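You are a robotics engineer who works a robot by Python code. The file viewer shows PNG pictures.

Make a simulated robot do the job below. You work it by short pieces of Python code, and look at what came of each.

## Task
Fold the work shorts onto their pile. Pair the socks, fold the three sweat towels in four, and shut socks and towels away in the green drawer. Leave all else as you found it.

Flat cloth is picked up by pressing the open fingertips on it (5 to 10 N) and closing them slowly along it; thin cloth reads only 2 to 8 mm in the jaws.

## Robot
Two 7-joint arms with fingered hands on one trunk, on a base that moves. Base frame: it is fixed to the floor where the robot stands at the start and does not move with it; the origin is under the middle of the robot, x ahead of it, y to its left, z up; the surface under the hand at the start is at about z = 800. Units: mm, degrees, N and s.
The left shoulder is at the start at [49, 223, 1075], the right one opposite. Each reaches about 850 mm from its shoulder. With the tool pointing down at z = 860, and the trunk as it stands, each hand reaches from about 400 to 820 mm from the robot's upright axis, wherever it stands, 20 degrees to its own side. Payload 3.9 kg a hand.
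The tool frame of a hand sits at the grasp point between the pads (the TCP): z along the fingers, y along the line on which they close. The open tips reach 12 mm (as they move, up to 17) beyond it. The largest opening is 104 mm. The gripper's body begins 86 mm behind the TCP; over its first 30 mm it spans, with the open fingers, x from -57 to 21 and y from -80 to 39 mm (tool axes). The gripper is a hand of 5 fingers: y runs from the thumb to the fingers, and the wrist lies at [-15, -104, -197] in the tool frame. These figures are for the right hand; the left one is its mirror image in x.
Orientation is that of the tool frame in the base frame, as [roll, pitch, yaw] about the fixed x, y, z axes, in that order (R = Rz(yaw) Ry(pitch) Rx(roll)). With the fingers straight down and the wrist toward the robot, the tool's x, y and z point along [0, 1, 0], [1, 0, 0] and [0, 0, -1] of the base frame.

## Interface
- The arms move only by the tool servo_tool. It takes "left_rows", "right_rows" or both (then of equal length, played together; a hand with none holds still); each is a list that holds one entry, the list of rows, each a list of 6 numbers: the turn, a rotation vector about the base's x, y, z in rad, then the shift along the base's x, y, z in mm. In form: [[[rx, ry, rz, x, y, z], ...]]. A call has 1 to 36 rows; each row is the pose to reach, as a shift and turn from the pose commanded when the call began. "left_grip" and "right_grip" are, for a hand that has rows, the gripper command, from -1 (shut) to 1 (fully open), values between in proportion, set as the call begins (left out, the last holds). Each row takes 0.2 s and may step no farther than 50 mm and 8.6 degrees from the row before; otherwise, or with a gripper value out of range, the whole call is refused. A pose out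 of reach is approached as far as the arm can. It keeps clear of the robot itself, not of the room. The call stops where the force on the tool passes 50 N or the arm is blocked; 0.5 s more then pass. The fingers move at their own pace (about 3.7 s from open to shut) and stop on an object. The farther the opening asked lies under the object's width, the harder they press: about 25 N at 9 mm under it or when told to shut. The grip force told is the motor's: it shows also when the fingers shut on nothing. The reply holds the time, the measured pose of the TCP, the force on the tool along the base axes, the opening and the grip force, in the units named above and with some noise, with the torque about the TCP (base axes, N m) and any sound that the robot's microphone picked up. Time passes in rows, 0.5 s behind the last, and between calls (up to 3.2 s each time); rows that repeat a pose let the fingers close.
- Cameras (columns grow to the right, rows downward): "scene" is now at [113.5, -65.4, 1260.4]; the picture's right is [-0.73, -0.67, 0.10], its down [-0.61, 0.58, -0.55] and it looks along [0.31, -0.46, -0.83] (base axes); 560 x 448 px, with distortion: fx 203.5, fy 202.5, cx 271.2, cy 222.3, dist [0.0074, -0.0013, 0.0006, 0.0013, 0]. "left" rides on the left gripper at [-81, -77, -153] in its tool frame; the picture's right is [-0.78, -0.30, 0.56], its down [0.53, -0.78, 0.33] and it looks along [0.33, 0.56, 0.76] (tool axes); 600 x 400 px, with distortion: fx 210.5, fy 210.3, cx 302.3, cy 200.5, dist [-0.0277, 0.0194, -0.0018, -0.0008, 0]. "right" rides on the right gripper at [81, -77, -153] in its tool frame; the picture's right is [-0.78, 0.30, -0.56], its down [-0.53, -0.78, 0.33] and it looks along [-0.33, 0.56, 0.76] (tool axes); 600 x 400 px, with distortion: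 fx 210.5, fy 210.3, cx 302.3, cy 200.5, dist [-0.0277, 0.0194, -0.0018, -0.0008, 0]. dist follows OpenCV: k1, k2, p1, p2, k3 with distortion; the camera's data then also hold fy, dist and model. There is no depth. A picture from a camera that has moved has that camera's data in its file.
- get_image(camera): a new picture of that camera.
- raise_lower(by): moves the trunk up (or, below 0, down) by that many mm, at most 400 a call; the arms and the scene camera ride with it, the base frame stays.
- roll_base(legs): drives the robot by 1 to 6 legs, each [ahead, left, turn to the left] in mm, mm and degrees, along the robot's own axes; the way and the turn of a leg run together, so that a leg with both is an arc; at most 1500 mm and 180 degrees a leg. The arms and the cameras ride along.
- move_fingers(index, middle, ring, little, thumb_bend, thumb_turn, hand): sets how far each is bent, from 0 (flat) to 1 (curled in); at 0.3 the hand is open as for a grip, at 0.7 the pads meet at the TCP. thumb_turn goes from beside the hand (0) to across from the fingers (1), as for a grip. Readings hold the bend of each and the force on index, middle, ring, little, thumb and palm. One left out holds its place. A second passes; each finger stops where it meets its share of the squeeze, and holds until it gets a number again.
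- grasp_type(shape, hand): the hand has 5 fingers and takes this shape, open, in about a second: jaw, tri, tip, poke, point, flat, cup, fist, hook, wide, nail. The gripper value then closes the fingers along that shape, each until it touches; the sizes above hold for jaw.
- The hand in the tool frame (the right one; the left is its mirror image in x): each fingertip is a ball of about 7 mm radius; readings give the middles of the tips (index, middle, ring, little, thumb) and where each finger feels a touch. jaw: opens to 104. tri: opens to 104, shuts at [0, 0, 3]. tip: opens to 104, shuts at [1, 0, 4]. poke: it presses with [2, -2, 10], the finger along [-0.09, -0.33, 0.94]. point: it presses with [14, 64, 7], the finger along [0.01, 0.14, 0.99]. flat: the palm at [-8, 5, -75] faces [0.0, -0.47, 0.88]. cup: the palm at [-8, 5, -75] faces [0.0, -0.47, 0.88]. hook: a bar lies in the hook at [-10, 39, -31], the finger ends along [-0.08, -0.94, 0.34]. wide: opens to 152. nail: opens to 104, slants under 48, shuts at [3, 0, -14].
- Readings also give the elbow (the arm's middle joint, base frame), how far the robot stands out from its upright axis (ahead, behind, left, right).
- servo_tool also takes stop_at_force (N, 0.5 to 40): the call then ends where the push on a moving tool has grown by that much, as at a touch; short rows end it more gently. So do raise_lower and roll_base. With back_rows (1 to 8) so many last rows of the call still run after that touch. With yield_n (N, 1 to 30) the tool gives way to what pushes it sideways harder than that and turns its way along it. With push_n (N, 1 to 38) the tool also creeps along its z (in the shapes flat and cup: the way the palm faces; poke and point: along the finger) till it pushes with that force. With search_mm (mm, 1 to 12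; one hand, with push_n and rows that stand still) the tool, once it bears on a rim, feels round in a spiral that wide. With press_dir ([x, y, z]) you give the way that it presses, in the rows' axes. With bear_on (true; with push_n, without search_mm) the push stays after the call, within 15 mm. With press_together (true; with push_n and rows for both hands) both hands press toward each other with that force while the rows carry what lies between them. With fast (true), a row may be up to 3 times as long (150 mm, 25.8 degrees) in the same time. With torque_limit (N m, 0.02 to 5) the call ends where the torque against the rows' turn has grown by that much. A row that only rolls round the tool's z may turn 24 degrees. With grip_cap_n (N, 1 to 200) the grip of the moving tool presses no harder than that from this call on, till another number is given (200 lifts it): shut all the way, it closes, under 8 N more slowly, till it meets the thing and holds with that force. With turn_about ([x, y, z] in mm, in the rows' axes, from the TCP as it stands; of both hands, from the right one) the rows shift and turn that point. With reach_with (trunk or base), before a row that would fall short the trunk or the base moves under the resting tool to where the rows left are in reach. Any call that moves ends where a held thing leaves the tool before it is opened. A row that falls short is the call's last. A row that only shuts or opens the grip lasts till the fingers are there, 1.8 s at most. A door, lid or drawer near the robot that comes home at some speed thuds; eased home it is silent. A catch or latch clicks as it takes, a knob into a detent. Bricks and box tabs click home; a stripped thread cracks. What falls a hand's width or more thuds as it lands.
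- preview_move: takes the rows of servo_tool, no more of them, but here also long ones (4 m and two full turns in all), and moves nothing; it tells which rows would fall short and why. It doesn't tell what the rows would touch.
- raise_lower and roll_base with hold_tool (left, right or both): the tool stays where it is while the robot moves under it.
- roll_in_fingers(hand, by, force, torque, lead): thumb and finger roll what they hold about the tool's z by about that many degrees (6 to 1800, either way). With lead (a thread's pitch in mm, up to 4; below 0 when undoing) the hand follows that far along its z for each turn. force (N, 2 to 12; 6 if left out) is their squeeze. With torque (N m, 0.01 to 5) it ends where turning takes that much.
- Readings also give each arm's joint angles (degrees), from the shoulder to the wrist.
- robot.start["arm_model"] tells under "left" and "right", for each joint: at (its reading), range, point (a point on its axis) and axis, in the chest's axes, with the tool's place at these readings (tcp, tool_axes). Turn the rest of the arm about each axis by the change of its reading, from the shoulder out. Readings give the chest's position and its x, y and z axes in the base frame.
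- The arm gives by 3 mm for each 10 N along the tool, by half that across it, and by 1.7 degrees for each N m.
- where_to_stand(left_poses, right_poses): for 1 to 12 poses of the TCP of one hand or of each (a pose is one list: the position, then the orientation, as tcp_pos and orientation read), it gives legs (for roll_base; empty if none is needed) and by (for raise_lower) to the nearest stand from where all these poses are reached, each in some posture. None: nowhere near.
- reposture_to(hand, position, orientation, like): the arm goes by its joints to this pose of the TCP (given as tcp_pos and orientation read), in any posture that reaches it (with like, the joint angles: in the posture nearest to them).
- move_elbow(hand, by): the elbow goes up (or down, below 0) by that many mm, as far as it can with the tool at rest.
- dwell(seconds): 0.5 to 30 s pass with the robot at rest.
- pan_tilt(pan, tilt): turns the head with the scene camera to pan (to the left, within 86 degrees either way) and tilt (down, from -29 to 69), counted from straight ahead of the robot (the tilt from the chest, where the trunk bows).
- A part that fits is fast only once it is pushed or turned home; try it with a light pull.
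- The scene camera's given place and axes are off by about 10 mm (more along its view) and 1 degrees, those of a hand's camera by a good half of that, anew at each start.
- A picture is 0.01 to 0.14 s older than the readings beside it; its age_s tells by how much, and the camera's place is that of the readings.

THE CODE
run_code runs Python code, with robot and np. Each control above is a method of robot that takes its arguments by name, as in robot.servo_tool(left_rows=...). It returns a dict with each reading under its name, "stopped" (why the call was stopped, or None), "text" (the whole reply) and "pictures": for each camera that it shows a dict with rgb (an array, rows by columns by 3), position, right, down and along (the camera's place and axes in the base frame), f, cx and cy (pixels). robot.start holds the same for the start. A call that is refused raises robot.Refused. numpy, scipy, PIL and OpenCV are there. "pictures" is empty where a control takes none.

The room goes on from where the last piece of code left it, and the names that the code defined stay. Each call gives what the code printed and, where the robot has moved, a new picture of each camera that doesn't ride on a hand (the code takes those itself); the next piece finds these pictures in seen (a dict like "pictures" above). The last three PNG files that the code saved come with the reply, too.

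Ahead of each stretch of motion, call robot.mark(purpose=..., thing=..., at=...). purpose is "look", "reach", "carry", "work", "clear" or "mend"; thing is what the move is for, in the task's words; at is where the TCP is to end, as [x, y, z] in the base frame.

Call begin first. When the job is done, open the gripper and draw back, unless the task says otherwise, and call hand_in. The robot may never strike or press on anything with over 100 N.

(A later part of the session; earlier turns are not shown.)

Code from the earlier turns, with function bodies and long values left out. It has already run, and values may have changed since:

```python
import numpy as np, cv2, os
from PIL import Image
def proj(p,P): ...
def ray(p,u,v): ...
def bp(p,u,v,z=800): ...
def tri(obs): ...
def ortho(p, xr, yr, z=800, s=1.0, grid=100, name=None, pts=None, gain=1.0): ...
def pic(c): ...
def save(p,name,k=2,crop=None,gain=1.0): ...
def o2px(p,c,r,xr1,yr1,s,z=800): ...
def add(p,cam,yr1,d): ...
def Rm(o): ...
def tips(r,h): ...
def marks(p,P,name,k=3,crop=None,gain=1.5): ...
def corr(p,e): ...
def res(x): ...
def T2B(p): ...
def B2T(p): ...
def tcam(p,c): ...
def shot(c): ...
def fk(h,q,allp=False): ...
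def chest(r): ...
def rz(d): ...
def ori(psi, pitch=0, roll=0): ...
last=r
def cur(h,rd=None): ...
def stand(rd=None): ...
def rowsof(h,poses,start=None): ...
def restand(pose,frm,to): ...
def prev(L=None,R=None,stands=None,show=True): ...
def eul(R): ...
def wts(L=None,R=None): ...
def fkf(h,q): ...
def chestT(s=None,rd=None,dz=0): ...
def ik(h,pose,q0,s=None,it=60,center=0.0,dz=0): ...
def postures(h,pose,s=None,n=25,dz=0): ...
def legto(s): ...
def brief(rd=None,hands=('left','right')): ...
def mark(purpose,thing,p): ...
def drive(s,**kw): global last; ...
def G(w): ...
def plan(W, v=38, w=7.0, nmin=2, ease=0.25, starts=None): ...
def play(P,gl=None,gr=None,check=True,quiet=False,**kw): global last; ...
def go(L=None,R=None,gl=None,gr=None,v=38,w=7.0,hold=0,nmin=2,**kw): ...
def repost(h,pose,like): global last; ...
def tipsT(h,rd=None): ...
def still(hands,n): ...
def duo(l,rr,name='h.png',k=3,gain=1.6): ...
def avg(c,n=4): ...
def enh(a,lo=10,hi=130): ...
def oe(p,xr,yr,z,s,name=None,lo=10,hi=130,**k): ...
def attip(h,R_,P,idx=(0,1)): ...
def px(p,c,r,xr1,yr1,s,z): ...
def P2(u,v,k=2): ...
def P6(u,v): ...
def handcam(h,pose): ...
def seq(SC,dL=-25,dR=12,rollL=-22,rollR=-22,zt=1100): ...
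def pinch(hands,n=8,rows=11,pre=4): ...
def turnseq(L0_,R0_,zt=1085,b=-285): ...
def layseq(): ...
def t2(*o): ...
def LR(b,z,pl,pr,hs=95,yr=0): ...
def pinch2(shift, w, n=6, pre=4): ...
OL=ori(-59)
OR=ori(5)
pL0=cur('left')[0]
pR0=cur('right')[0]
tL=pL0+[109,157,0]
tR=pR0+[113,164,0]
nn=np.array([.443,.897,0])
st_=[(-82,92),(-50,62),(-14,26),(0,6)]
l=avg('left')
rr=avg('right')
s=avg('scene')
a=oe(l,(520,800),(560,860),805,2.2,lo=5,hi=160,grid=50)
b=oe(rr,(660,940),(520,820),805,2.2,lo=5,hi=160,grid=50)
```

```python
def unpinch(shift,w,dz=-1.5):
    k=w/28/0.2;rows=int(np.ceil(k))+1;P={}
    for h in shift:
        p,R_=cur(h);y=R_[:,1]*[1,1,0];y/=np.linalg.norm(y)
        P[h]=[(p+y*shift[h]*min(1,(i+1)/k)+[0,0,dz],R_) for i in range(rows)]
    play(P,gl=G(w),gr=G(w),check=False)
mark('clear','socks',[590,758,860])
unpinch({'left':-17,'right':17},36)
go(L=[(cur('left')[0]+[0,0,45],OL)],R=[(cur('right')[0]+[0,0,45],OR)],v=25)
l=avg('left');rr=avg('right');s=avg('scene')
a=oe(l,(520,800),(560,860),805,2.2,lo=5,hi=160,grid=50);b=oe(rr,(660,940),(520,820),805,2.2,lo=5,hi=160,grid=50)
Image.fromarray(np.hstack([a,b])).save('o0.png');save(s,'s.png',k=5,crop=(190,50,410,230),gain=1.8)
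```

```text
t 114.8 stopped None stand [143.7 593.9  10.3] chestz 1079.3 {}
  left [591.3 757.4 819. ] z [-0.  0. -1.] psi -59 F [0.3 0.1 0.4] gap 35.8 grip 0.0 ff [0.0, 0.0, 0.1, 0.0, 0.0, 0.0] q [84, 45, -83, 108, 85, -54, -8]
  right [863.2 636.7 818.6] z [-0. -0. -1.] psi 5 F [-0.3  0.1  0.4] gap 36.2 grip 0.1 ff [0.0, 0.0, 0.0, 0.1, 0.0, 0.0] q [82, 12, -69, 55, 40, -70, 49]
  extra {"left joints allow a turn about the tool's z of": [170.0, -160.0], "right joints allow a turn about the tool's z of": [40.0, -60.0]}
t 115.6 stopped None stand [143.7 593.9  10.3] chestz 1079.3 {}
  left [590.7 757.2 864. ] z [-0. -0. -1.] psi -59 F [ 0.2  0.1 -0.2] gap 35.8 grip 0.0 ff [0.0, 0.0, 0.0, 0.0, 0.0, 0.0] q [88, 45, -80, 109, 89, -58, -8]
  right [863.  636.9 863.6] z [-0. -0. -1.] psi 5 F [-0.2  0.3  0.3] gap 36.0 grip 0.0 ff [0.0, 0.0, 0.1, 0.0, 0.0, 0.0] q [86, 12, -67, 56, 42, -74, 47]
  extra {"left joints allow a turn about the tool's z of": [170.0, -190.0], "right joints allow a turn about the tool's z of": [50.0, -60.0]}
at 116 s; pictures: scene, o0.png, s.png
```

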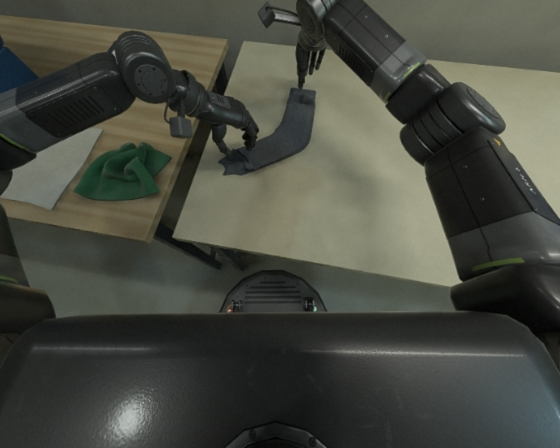

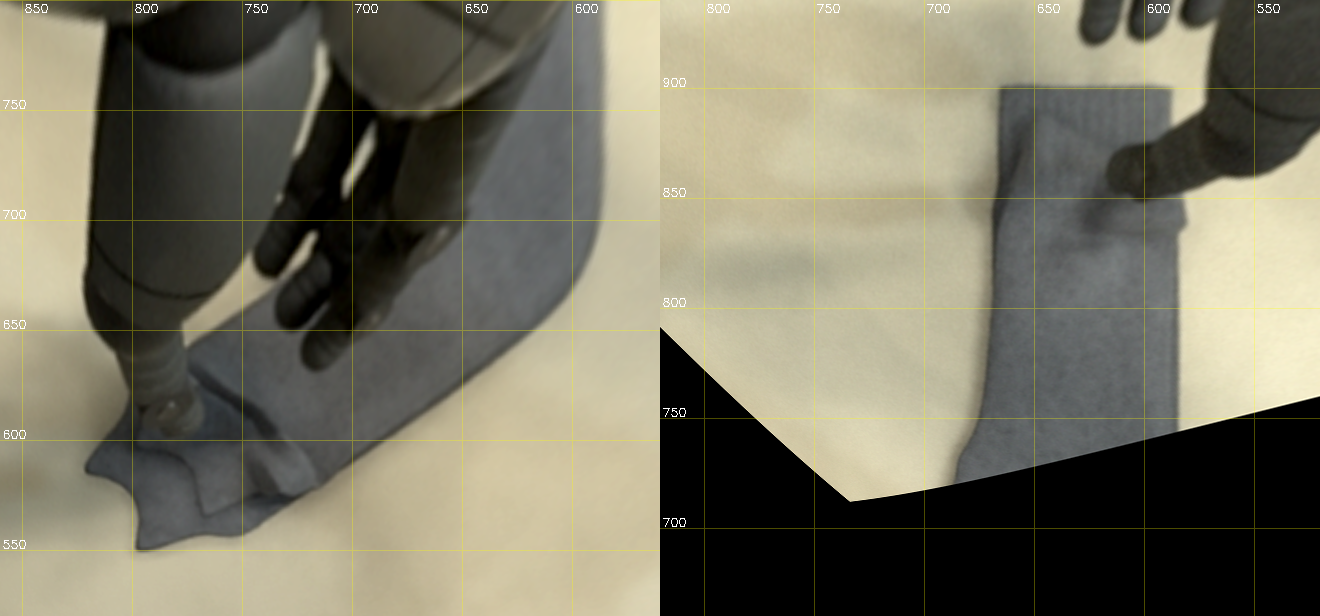

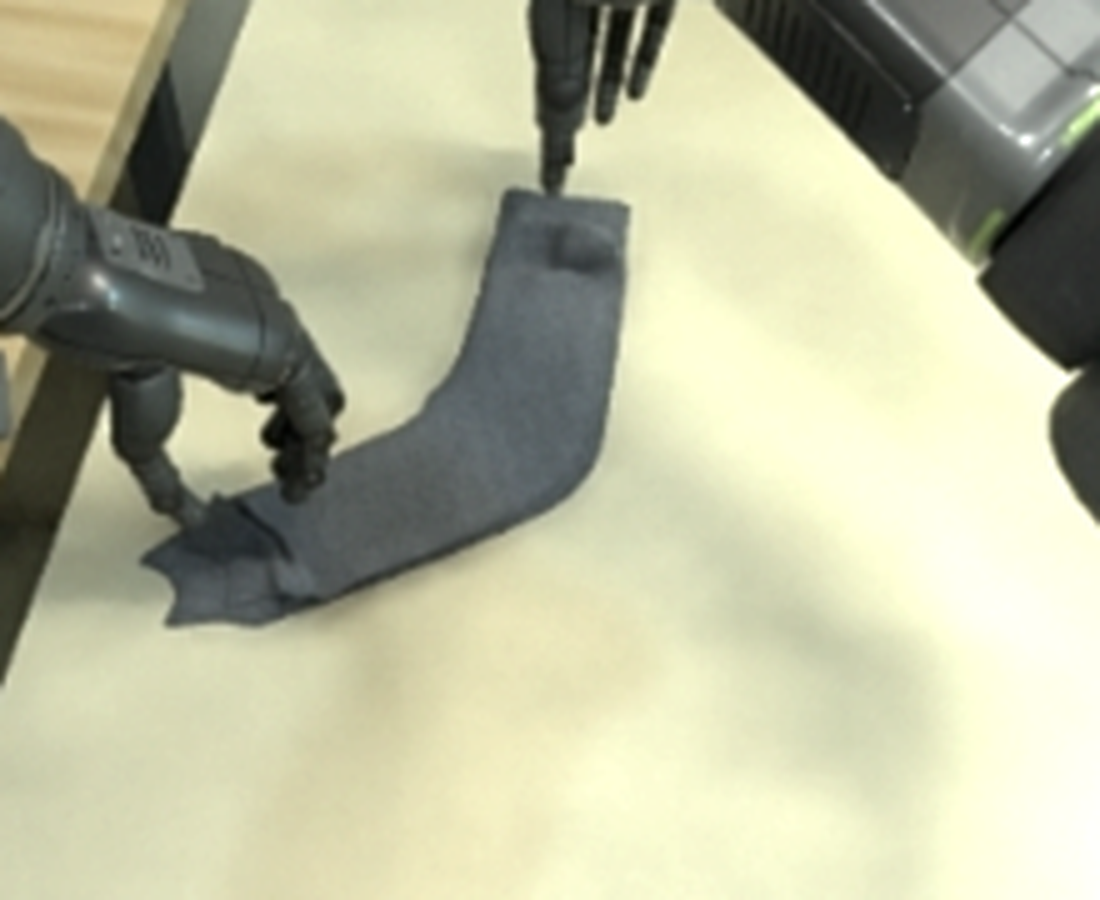

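```python
OL2=ori(-59,9);OR2=ori(3,-9)
dl=np.array([-.515,.857,0])
a0=np.array([590,760,0.]);b0=np.array([864,628,0.])
mark('work','socks',attip('left',OL2,a0+35*dl+[0,0,813],(4,))[0])
go(L=[attip('left',OL2,a0+[0,0,826],(4,)),attip('left',OL2,a0+[0,0,812.5],(4,))],R=[attip('right',OR2,b0+[0,0,826]),attip('right',OR2,b0+[0,0,812.5])],v=18)
go(L=[attip('left',OL2,a0+32*dl+[0,0,812.5],(4,)),attip('left',OL2,a0+36*dl+[0,0,850],(4,))],R=[attip('right',OR2,b0+[30,0,812.5]),attip('right',OR2,b0+[34,0,850])],v=12)
l=avg('left');rr=avg('right');s=avg('scene')
a=oe(l,(520,800),(560,860),805,2.2,lo=5,hi=160,grid=50);b=oe(rr,(660,940),(520,820),805,2.2,lo=5,hi=160,grid=50)
Image.fromarray(np.hstack([a,b])).save('o0.png');_=oe(s,(500,950),(500,880),806,2,'o1.png',lo=5,hi=160,grid=50)
```

```text
t 116.8 stopped None stand [143.7 593.9  10.3] chestz 1079.1 {}
  left [603.5 737.7 820. ] z [ 0.08 -0.13 -0.99] psi -58 F [0.5 0.5 1. ] gap 35.8 grip 0.1 ff [0.0, 0.0, 0.1, 0.0, 0.1, 0.0] q [80, 46, -81, 109, 85, -44, -10]
  right [840.5 628.5 820.2] z [-0.16 -0.   -0.99] psi 3 F [-0.2  0.2  0.7] gap 36.0 grip 0.1 ff [0.0, 0.0, 0.1, 0.0, 0.1, 0.0] q [83, 11, -65, 53, 46, -78, 46]
  extra {"left joints allow a turn about the tool's z of": [170.0, -160.0], "right joints allow a turn about the tool's z of": [40.0, -60.0]}
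t 118.9 stopped None stand [143.7 593.9  10.3] chestz 1079.9 {}
  left [583.5 770.1 857.4] z [ 0.08 -0.13 -0.99] psi -59 F [ 0.6 -0.1 -0.3] gap 36.2 grip 0.0 ff [0.0, 0.0, 0.1, 0.0, 0.1, 0.1] q [83, 53, -79, 113, 92, -48, -14]
  right [874.1 630.  857.7] z [-0.15 -0.01 -0.99] psi 3 F [-0.   0.1  0.3] gap 36.0 grip 0.0 ff [0.1, 0.0, 0.1, 0.0, 0.1, 0.0] q [90, 4, -63, 36, 47, -75, 36]
  extra {"left joints allow a turn about the tool's z of": [170.0, -160.0], "right joints allow a turn about the tool's z of": [20.0, -40.0]}
at 119 s; pictures: scene, o0.png, o1.png
```

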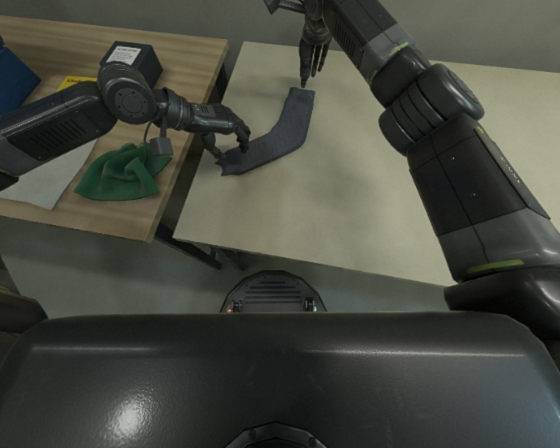

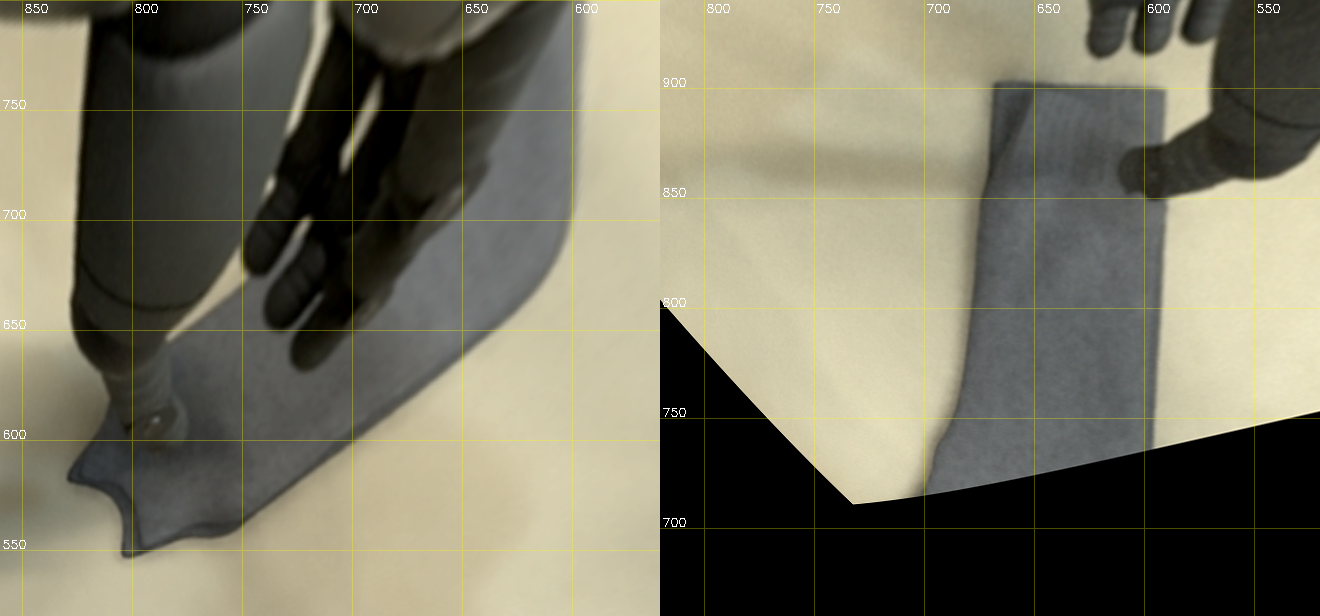

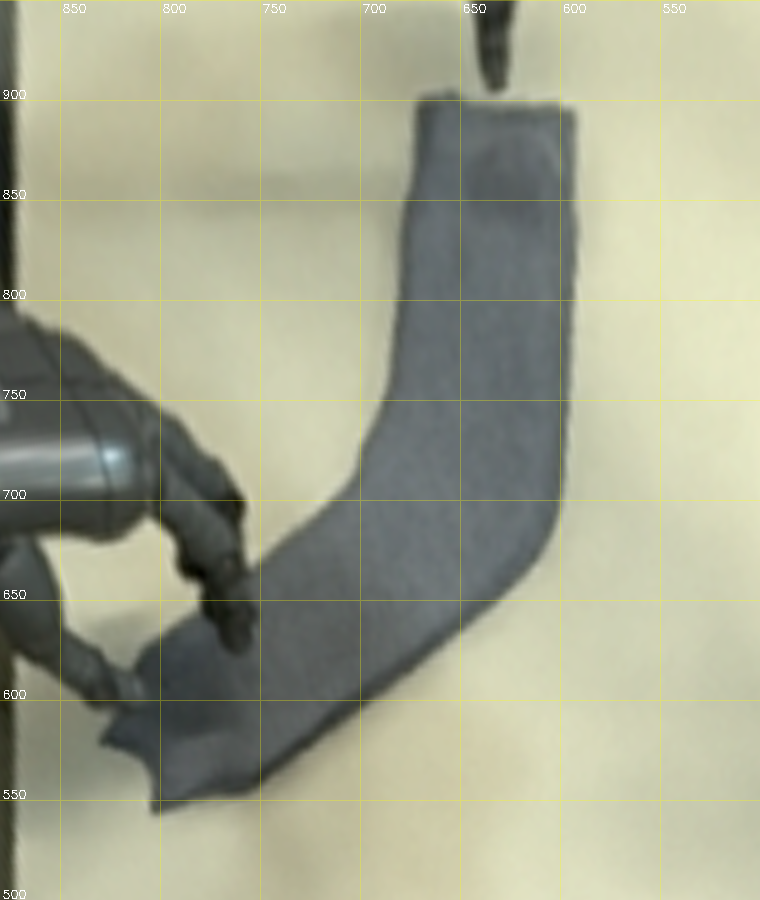

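```python
OL=ori(-27)
mark('reach','socks',[694,646,816])
Rn=restand(([543,-545,900],ori(10)),[60,-440,0],stand());print(Rn[0])
go(L=[([650,700,872],ori(-42,4)),([694,646,850],OL),([694,646,822],OL)],R=[([800,520,905],ori(10,-3)),([690,420,910],ori(18)),([660,400,910],ori(20))],gl=G(44),v=40,w=8)
pinch(['left'],8,rows=10)
mark('carry','socks',[694,646,1040])
go(L=[([694,646,900],OL),([660,700,1045],ori(-10))],v=30)
l=avg('left');s=avg('scene');save(l,'l.png',gain=1.6)
```

```text
[637.67691123 576.92204859 900.        ]
t 121.9 stopped None stand [143.7 593.9  10.3] chestz 1080.0 {}
  left [694.2 645.1 821.9] z [-0. -0. -1.] psi -27 F [ 0.1 -0.1  0.4] gap 43.4 grip 0.0 ff [0.1, 0.1, 0.0, 0.0, 0.0, 0.0] q [88, 19, -86, 90, 58, -60, 40]
  right [660.  399.  910.5] z [-0.  0. -1.] psi 20 F [-0.1  0.1  0.5] gap 36.0 grip 0.1 ff [0.0, 0.0, 0.0, 0.0, 0.1, 0.0] q [71, 70, -52, 123, 66, -77, 40]
  extra {"left joints allow a turn about the tool's z of": [100.0, -130.0], "right joints allow a turn about the tool's z of": [130.0, -200.0]}
t 123.3 stopped None stand [143.7 593.9  10.3] chestz 1080.1 {}
  left [694.6 644.9 814.6] z [ 0. -0. -1.] psi -27 F [-0.   0.7  8.5] gap 43.9 grip 0.1 ff [0.1, 0.0, 0.0, 0.0, 0.0, 0.0] q [87, 19, -87, 90, 57, -60, 40]
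  extra {'left_mean force': [-0.01, 0.27, 3.75], 'right_mean force': [-0.17, 0.01, 0.47], "left joints allow a turn about the tool's z of": [100.0, -130.0]}
t 127.6 stopped None stand [143.7 593.9  10.3] chestz 1080.0 {}
  left [694.4 645.  815.2] z [ 0. -0. -1.] psi -27 F [-0.7  1.1  7.8] gap 0.0 grip 25.3 ff [0.0, 0.0, 0.0, 0.1, 0.0, 0.0] q [87, 19, -87, 90, 57, -60, 40]
  extra {'left_mean force': [-0.62, 0.94, 7.86], 'right_mean force': [-0.14, -0.05, 0.41], "left joints allow a turn about the tool's z of": [100.0, -130.0]}
t 130.1 stopped None stand [143.7 593.9  10.3] chestz 1079.3 {}
  left [ 659.6  700.3 1040.7] z [-0.    0.01 -1.  ] psi -10 F [ 0.2  0.2 -0.1] gap 0.0 grip 25.3 ff [0.1, 0.0, 0.0, 0.0, 0.0, 0.1] q [110, 24, -75, 97, 74, -86, 52]
  extra {"left joints allow a turn about the tool's z of": [120.0, -120.0]}
at 130 s; pictures: scene, l.png
```

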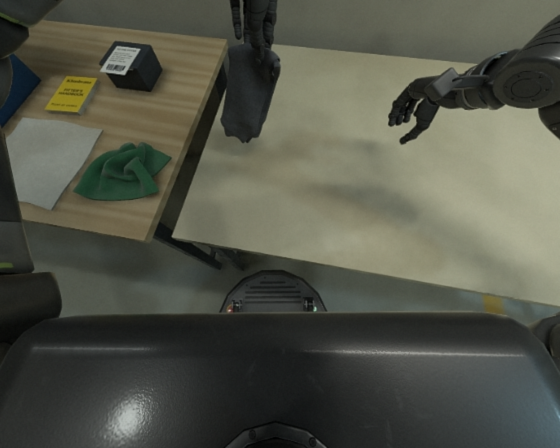

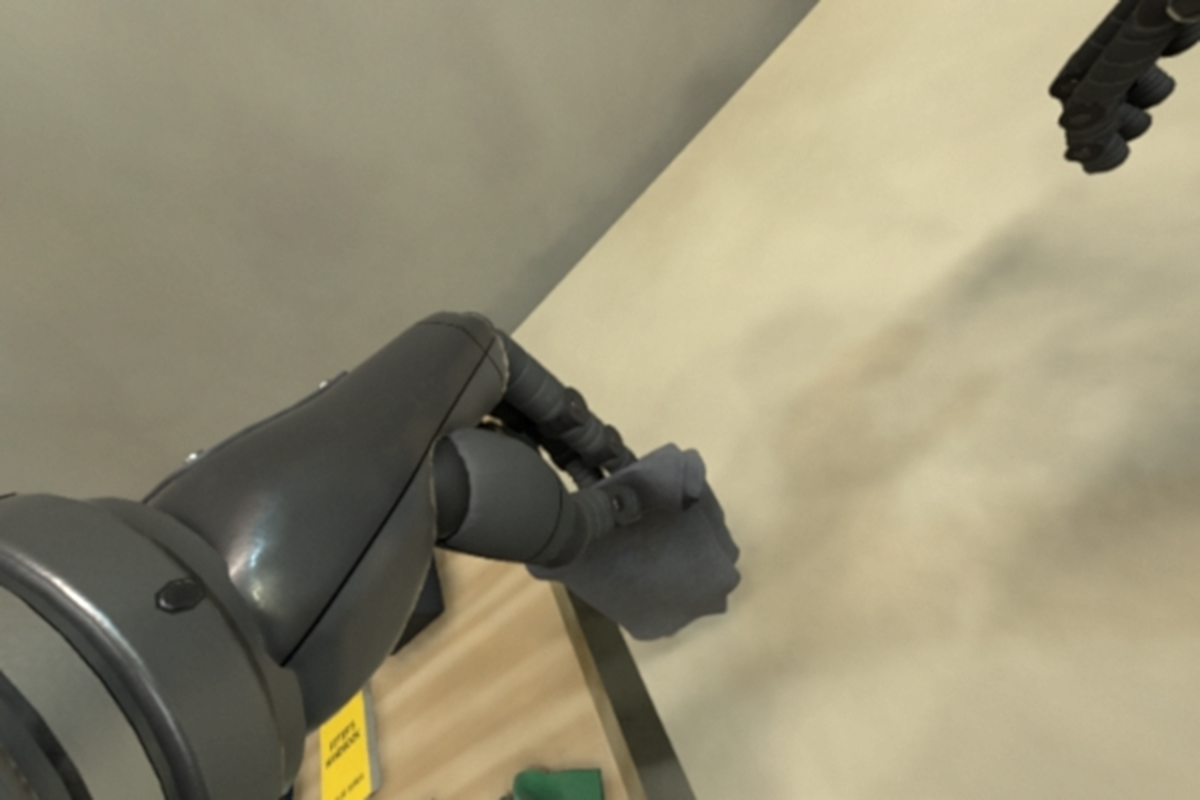

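```python
mark('carry','socks',[450,-80,826])
drive([60,-440,0])
S5=avg('scene')
go(L=[([640,-200,1040],ori(-10,4)),([690,-85,1020],ori(-8,8)),([670,-80,996],ori(-5,10)),([610,-80,980],ori(-5,12)),([535,-80,915],ori(-5,15)),([470,-80,855],ori(-5,18)),([452,-80,830],ori(-5,18))],v=32)
l=avg('left');s=avg('scene');save(l,'l.png',gain=1.6);_=ortho(s,(350,800),(-950,50),z=803,s=1.4,name='o0.png',gain=1.4,grid=50)
```

```text
t 136.1 stopped None stand [  66.4 -449.1    1. ] chestz 1079.3 {}
  left [ 594.1 -429.3 1040.2] z [-0.  0. -1.] psi -20 F [ 0.2  0.2 -0.3] gap 0.0 grip 24.4 ff [0.0, 0.0, 0.0, 0.0, 0.1, 0.0] q [110, 24, -75, 97, 74, -86, 52]
  right [ 543.7 -726.8  910.4] z [-0.  0. -1.] psi 10 F [-0.1  0.2  0. ] gap 36.0 grip 0.1 ff [0.1, 0.1, 0.1, 0.0, 0.0, 0.0] q [71, 70, -52, 123, 66, -77, 40]
t 142.4 stopped None stand [  66.3 -449.2    0.9] chestz 1080.3 {}
  left [452.  -81.5 829.6] z [ 0.3  -0.03 -0.95] psi -5 F [ 1.1  0.3 -0.1] gap 0.0 grip 24.6 ff [0.0, 0.0, 0.0, 0.0, 0.1, 0.1] q [80, 104, -97, 138, 22, -31, 67]
  extra {"left joints allow a turn about the tool's z of": [20.0, -30.0]}
at 142 s; pictures: scene, l.png, o0.png
```

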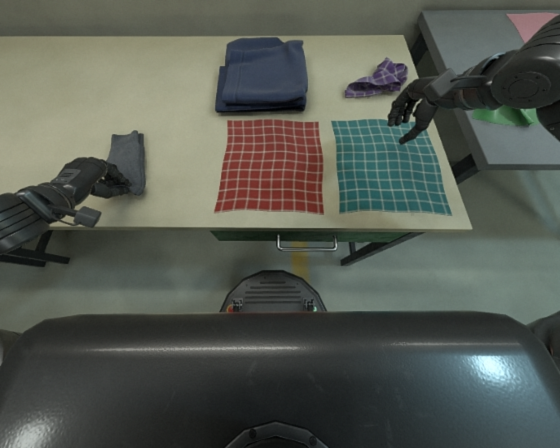

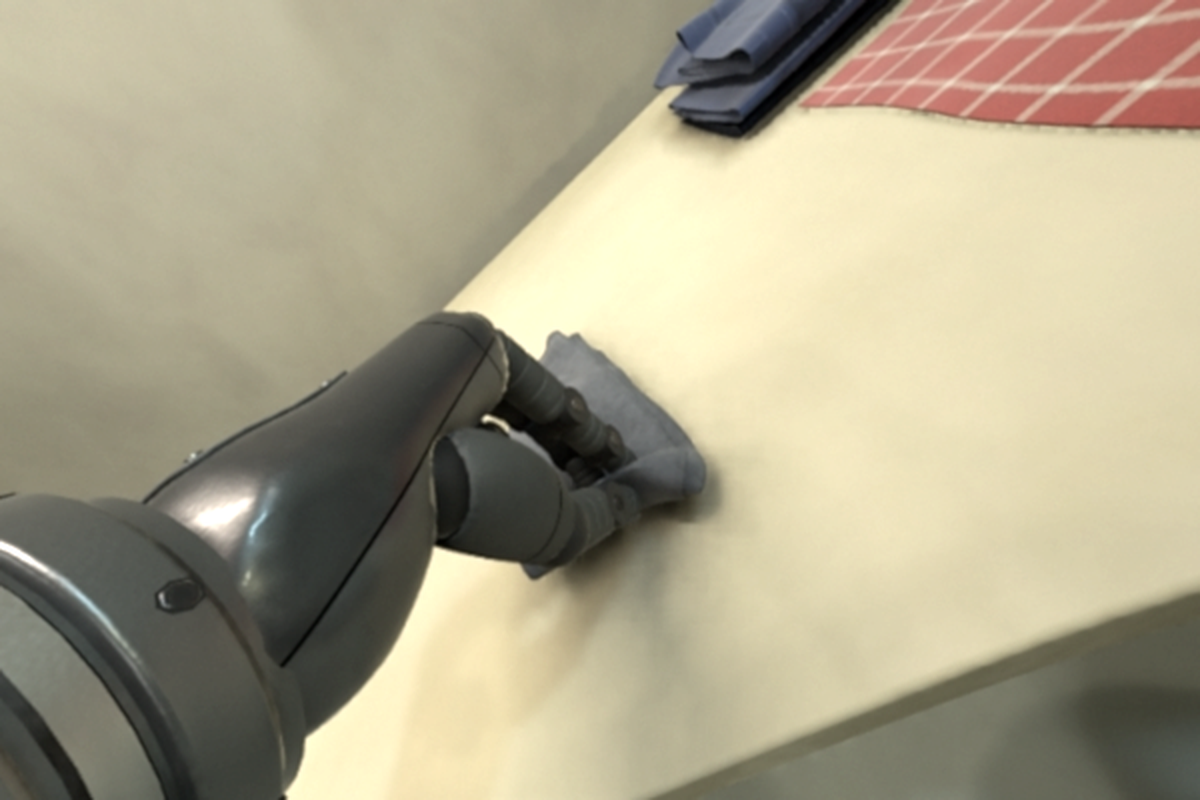

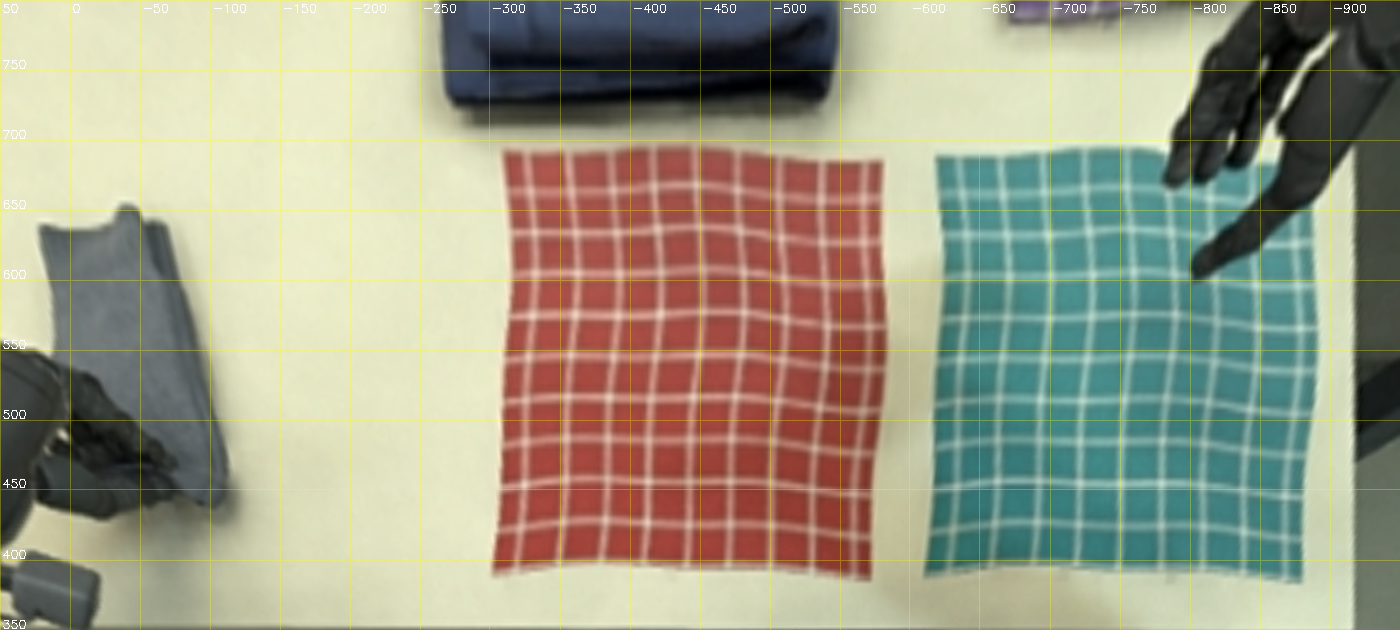

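```python
mark('clear','socks',[445,-82,880])
go(L=[([446,-82,832],ori(-5,14))],gl=G(36),nmin=2,hold=3,quiet=True)
OL=ori(-8,0,-3);OR=ori(8,0,3)
mark('reach','red sweat towel',[543,-342,813])
go(L=[([450,-90,880],ori(-5,10)),([535,-310,875],OL),([543,-342,845],OL),([543,-342,817],OL)],
   R=[([543,-700,905],ori(10)),([539,-580,875],OR),([538,-550,845],OR),([538,-550,817],OR)],v=40)
pinch2({'left':0,'right':0},36,n=6)
l=avg('left');rr=avg('right');duo(l,rr,gain=1.4)
```

```text
t 146.8 stopped None stand [  66.3 -449.2    0.9] chestz 1079.2 {}
  left [ 543.4 -342.4  816.7] z [-0.01 -0.05 -1.  ] psi -8 F [-0.   0.2  0.5] gap 35.5 grip 0.2 ff [0.0, 0.0, 0.0, 0.0, 0.1, 0.0] q [80, 43, -81, 122, 43, -78, 72]
  right [ 538.3 -550.6  816.5] z [-0.01  0.05 -1.  ] psi 8 F [-0.1  0.1  0.4] gap 36.0 grip 0.1 ff [0.0, 0.0, 0.0, 0.1, 0.0, 0.0] q [67, 41, -66, 124, 38, -86, 66]
  extra {"left joints allow a turn about the tool's z of": [220.0, -110.0], "right joints allow a turn about the tool's z of": [100.0, -230.0]}
t 152.1 stopped None stand [  66.4 -449.2    1. ] chestz 1079.2 {}
  left [ 542.9 -343.2  812.8] z [-0.01 -0.05 -1.  ] psi -8 F [ 0.2 -0.6  6.2] gap 0.0 grip 24.9 ff [0.1, 0.0, 0.0, 0.1, 0.0, 0.0] q [79, 43, -81, 121, 42, -78, 72]
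  right [ 539.1 -549.1  812.5] z [-0.    0.06 -1.  ] psi 8 F [0.1 2.1 6.4] gap 0.0 grip 25.0 ff [0.0, 0.1, 0.0, 0.0, 0.0, 0.0] q [66, 41, -66, 123, 38, -86, 66]
  extra {'left_mean force': [-0.24, -0.99, 5.87], 'right_mean force': [0.28, 1.53, 5.68], "left joints allow a turn about the tool's z of": [220.0, -110.0], "right joints allow a turn about the tool's z of": [100.0, -230.0]}
at 152 s; pictures: scene, h.png
```

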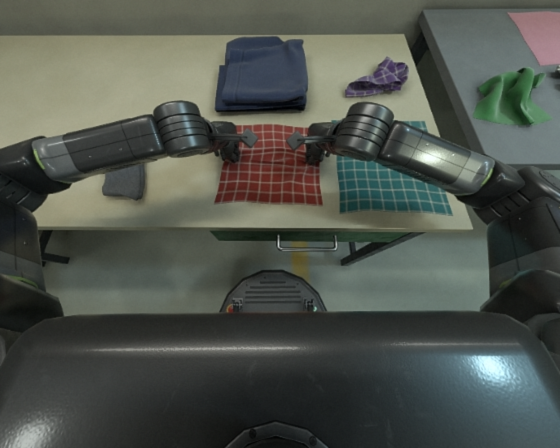

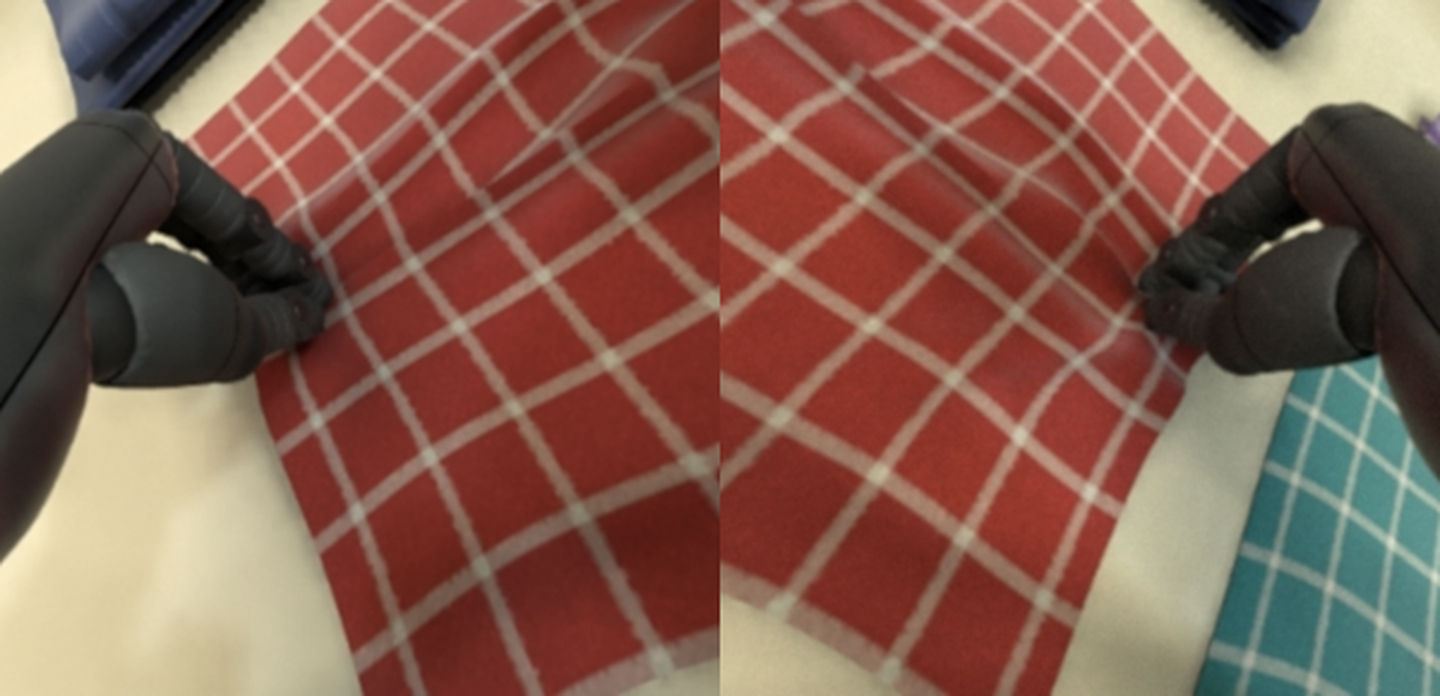

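```python
mark('work','red sweat towel',[620,-344,975])
go(L=[([543,-344,880],OL),([560,-344,955],OL),([625,-344,975],ori(-8,5,-3))],R=[([540,-548,880],OR),([560,-548,955],OR),([625,-548,975],ori(8,5,3))],v=28)
l=avg('left');rr=avg('right');s=avg('scene');save(l,'l.png',gain=1.4);save(rr,'r.png',gain=1.4);save(s,'s.png',k=5,crop=(170,20,390,200),gain=1.5)
```

```text
t 154.8 stopped None stand [  66.3 -449.2    0.9] chestz 1078.8 {}
  left [ 624.9 -343.5  972. ] z [ 0.07 -0.06 -1.  ] psi -8 F [ 0.4 -0.1 -0.2] gap 0.0 grip 24.8 ff [0.0, 0.0, 0.0, 0.0, 0.1, 0.1] q [95, 37, -70, 106, 58, -83, 58]
  right [ 624.7 -549.1  971.7] z [ 0.07  0.06 -1.  ] psi 8 F [-0.1  0.2  0.2] gap 0.0 grip 25.0 ff [0.0, 0.0, 0.1, 0.1, 0.0, 0.0] q [85, 34, -57, 107, 52, -92, 54]
  extra {"left joints allow a turn about the tool's z of": [150.0, -150.0], "right joints allow a turn about the tool's z of": [150.0, -190.0]}
at 155 s; pictures: scene, l.png, r.png, s.png
```

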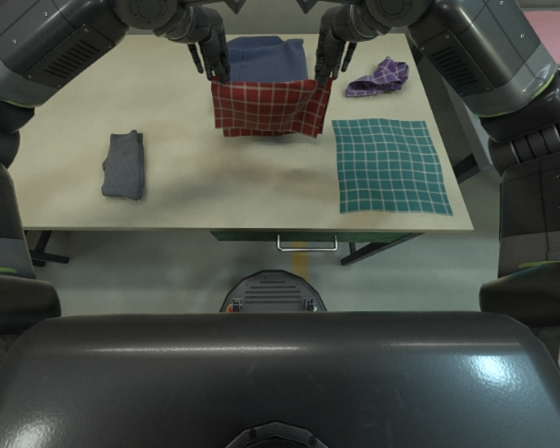

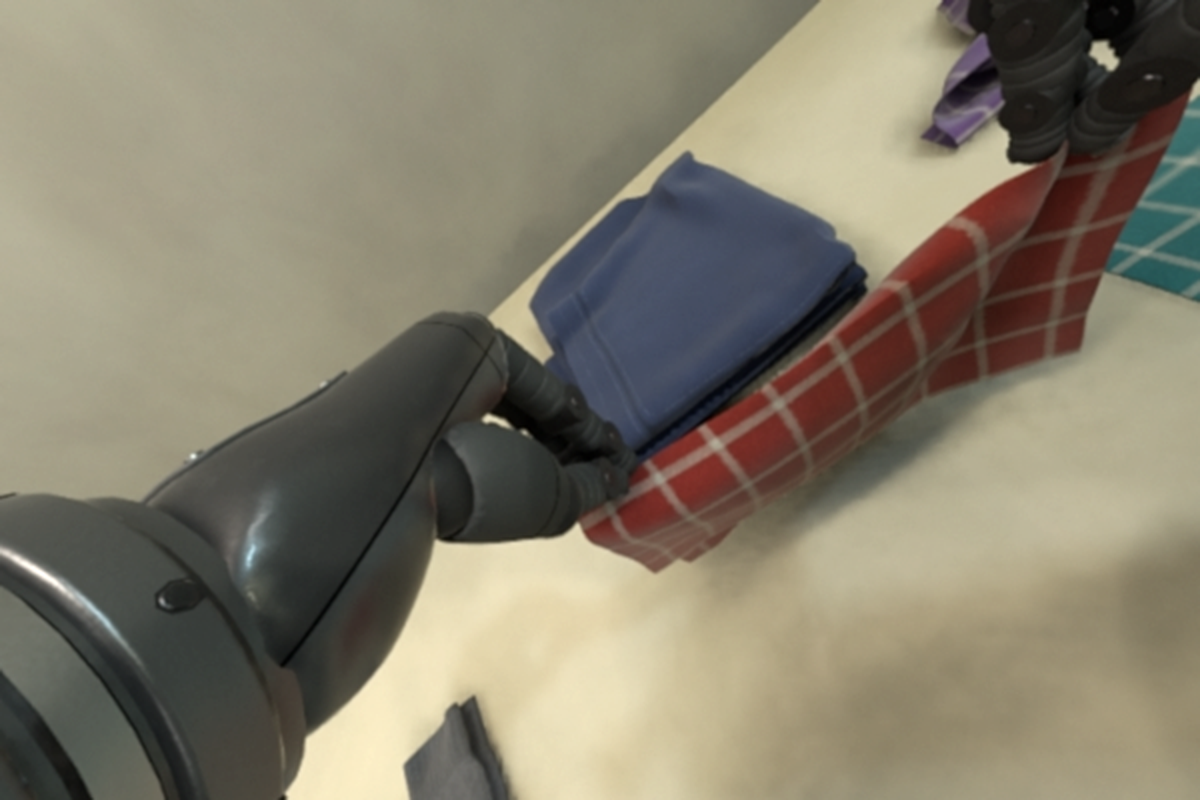

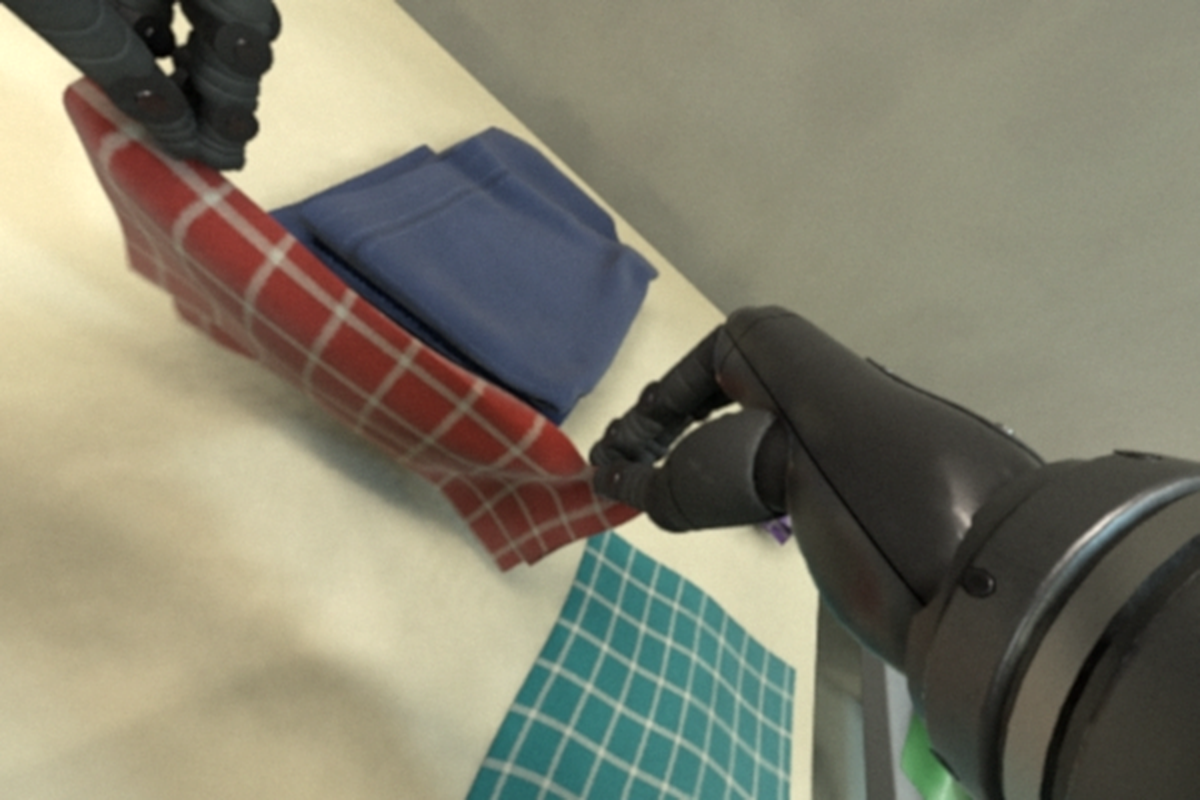

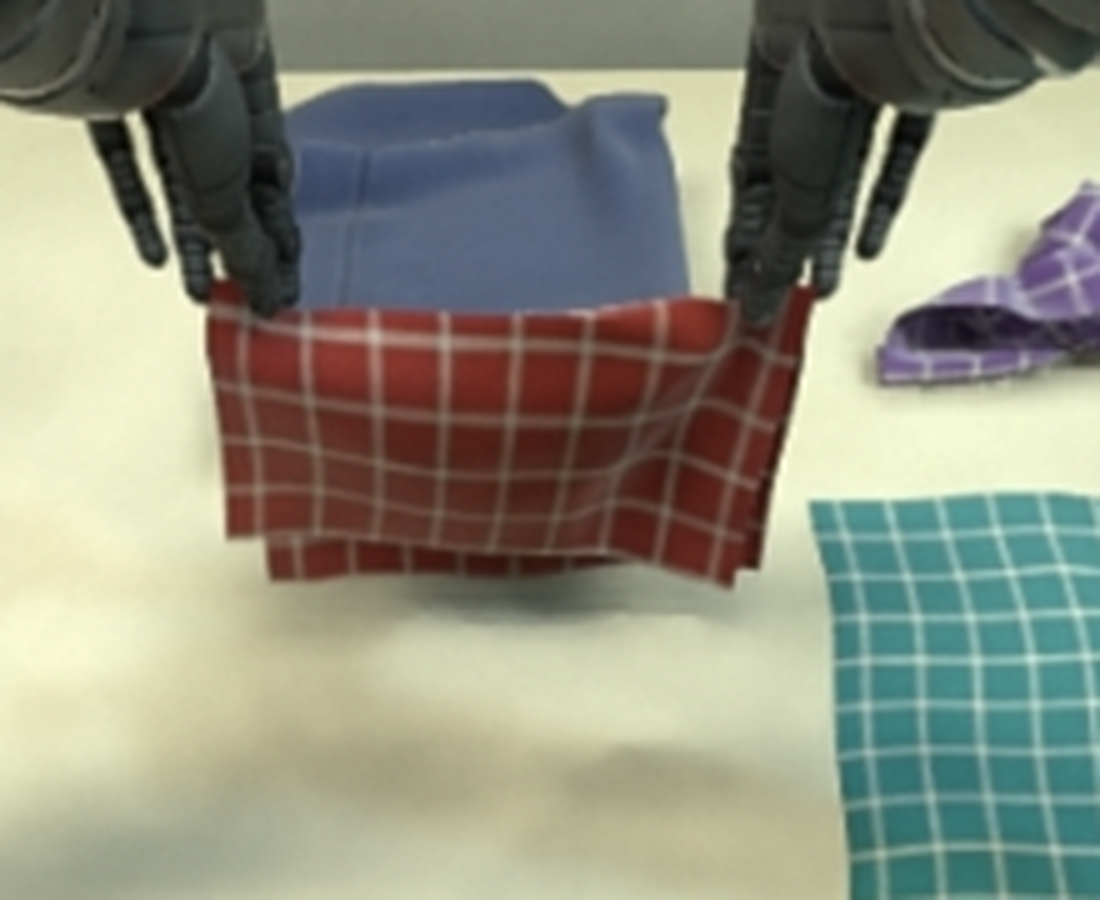

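```python
def Z5(u,v,x0=170,y0=20,k=5): return (2*(x0+u/k),2*(y0+v/k))
print('near left',t2((s,*Z5(228,540)),(l,655,571),(rr,130,272)))
print('far left',t2((s,*Z5(270,580)),(l,690,560),(rr,178,312)))
print('near right',t2((s,*Z5(735,587)),(l,1080,350),(rr,503,571)))
print('far right',t2((s,*Z5(758,568)),(rr,530,563)))
print(last['left_fingertips'],last['right_fingertips'])
Image.fromarray(np.hstack([enh(rr['rgb'][10:130,20:150],5,150),enh(l['rgb'][20:140,470:600],5,150)])).resize((1430,660),Image.LANCZOS).save('h.png')
```

```text
near left ([630.0, -290.0, 832.0], [0.3, 2.2, 2.4])
far left ([635.0, -305.0, 800.0], [1.4, 2.4, 2.4])
near right ([605.0, -566.0, 824.0], [0.2, 1.4, 1.5])
far right ([623.0, -582.0, 819.0], [0.4, 0.4])
[[-7.3, 5.0, 4.9], [9.9, 5.7, 4.1], [28.0, -1.2, 0.8], [43.0, 1.5, -11.6], [0.0, -0.7, 2.4]] [[5.8, 4.8, 4.2], [-9.9, 2.6, 2.8], [-26.5, -1.1, 0.1], [-43.2, 2.0, -11.9], [0.0, -5.0, 2.2]]
at 155 s; pictures: h.png
```

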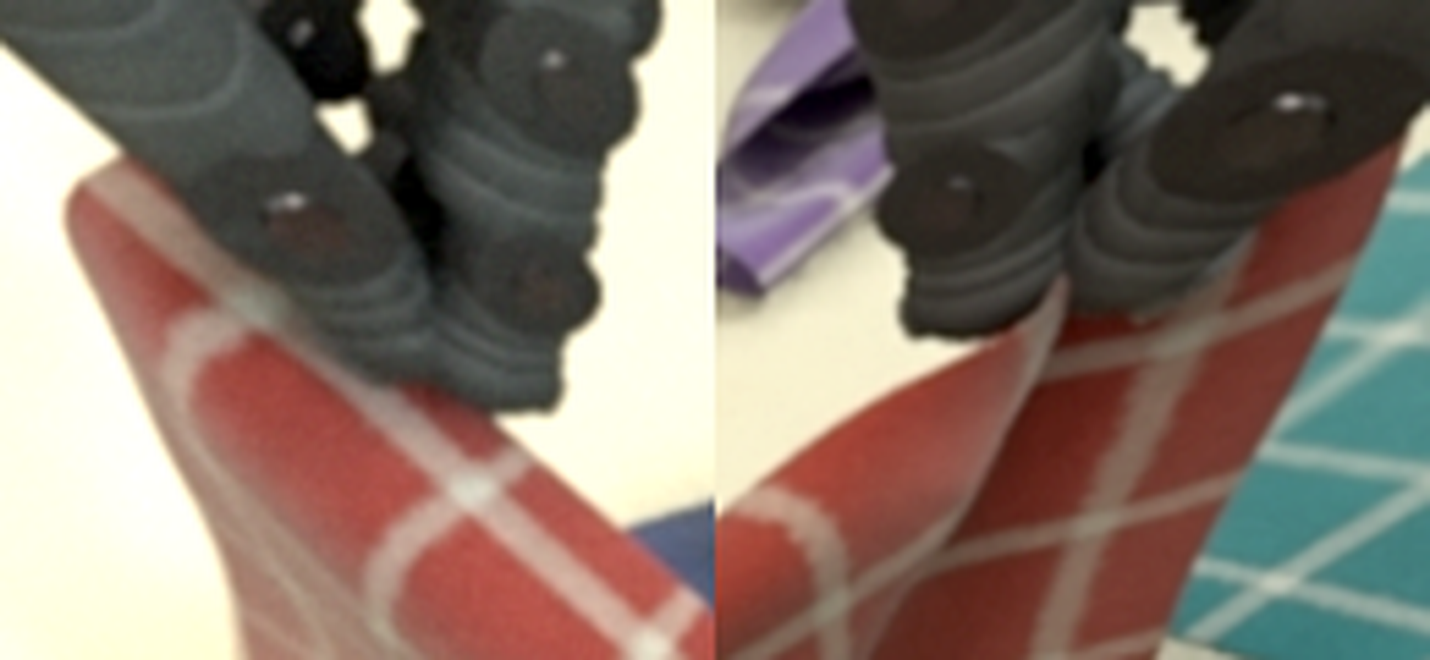

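```python
def two(pts,ol,or_,bl=-344,br=-548):
    return [([a,bl,z],ori(ol[0],p,ol[1])) for (a,z,_,_,p) in pts],[([a,br,z],ori(or_[0],p,or_[1])) for (_,_,a,z,p) in pts]
mark('work','red sweat towel',[602,-344,820])
L,R=two([(520,985,520,980,0),(468,980,468,975,0),(486,960,486,958,0),(484,938,488,945,0)],(-8,-3),(8,3))
go(L=L,R=R,v=25)
l=avg('left');rr=avg('right');s=avg('scene');save(l,'l.png',gain=1.4);save(rr,'r.png',gain=1.4);save(s,'s.png',k=5,crop=(170,70,390,250),gain=1.5)
```

```text
t 157.9 stopped None stand [  66.3 -449.2    0.9] chestz 1079.6 {}
  left [ 484.  -343.9  938.1] z [-0.01 -0.05 -1.  ] psi -8 F [ 0.  -0.1  0.1] gap 0.0 grip 25.2 ff [0.0, 0.0, 0.1, 0.0, 0.0, 0.0] q [92, 43, -70, 134, 62, -95, 77]
  right [ 487.2 -548.1  944.7] z [-0.01  0.05 -1.  ] psi 8 F [-0.5 -0.2  0.3] gap 0.0 grip 25.2 ff [0.0, 0.0, 0.0, 0.1, 0.0, 0.0] q [90, 42, -66, 133, 62, -98, 77]
  extra {"left joints allow a turn about the tool's z of": [240.0, -130.0], "right joints allow a turn about the tool's z of": [130.0, -240.0]}
at 158 s; pictures: scene, l.png, r.png, s.png
```

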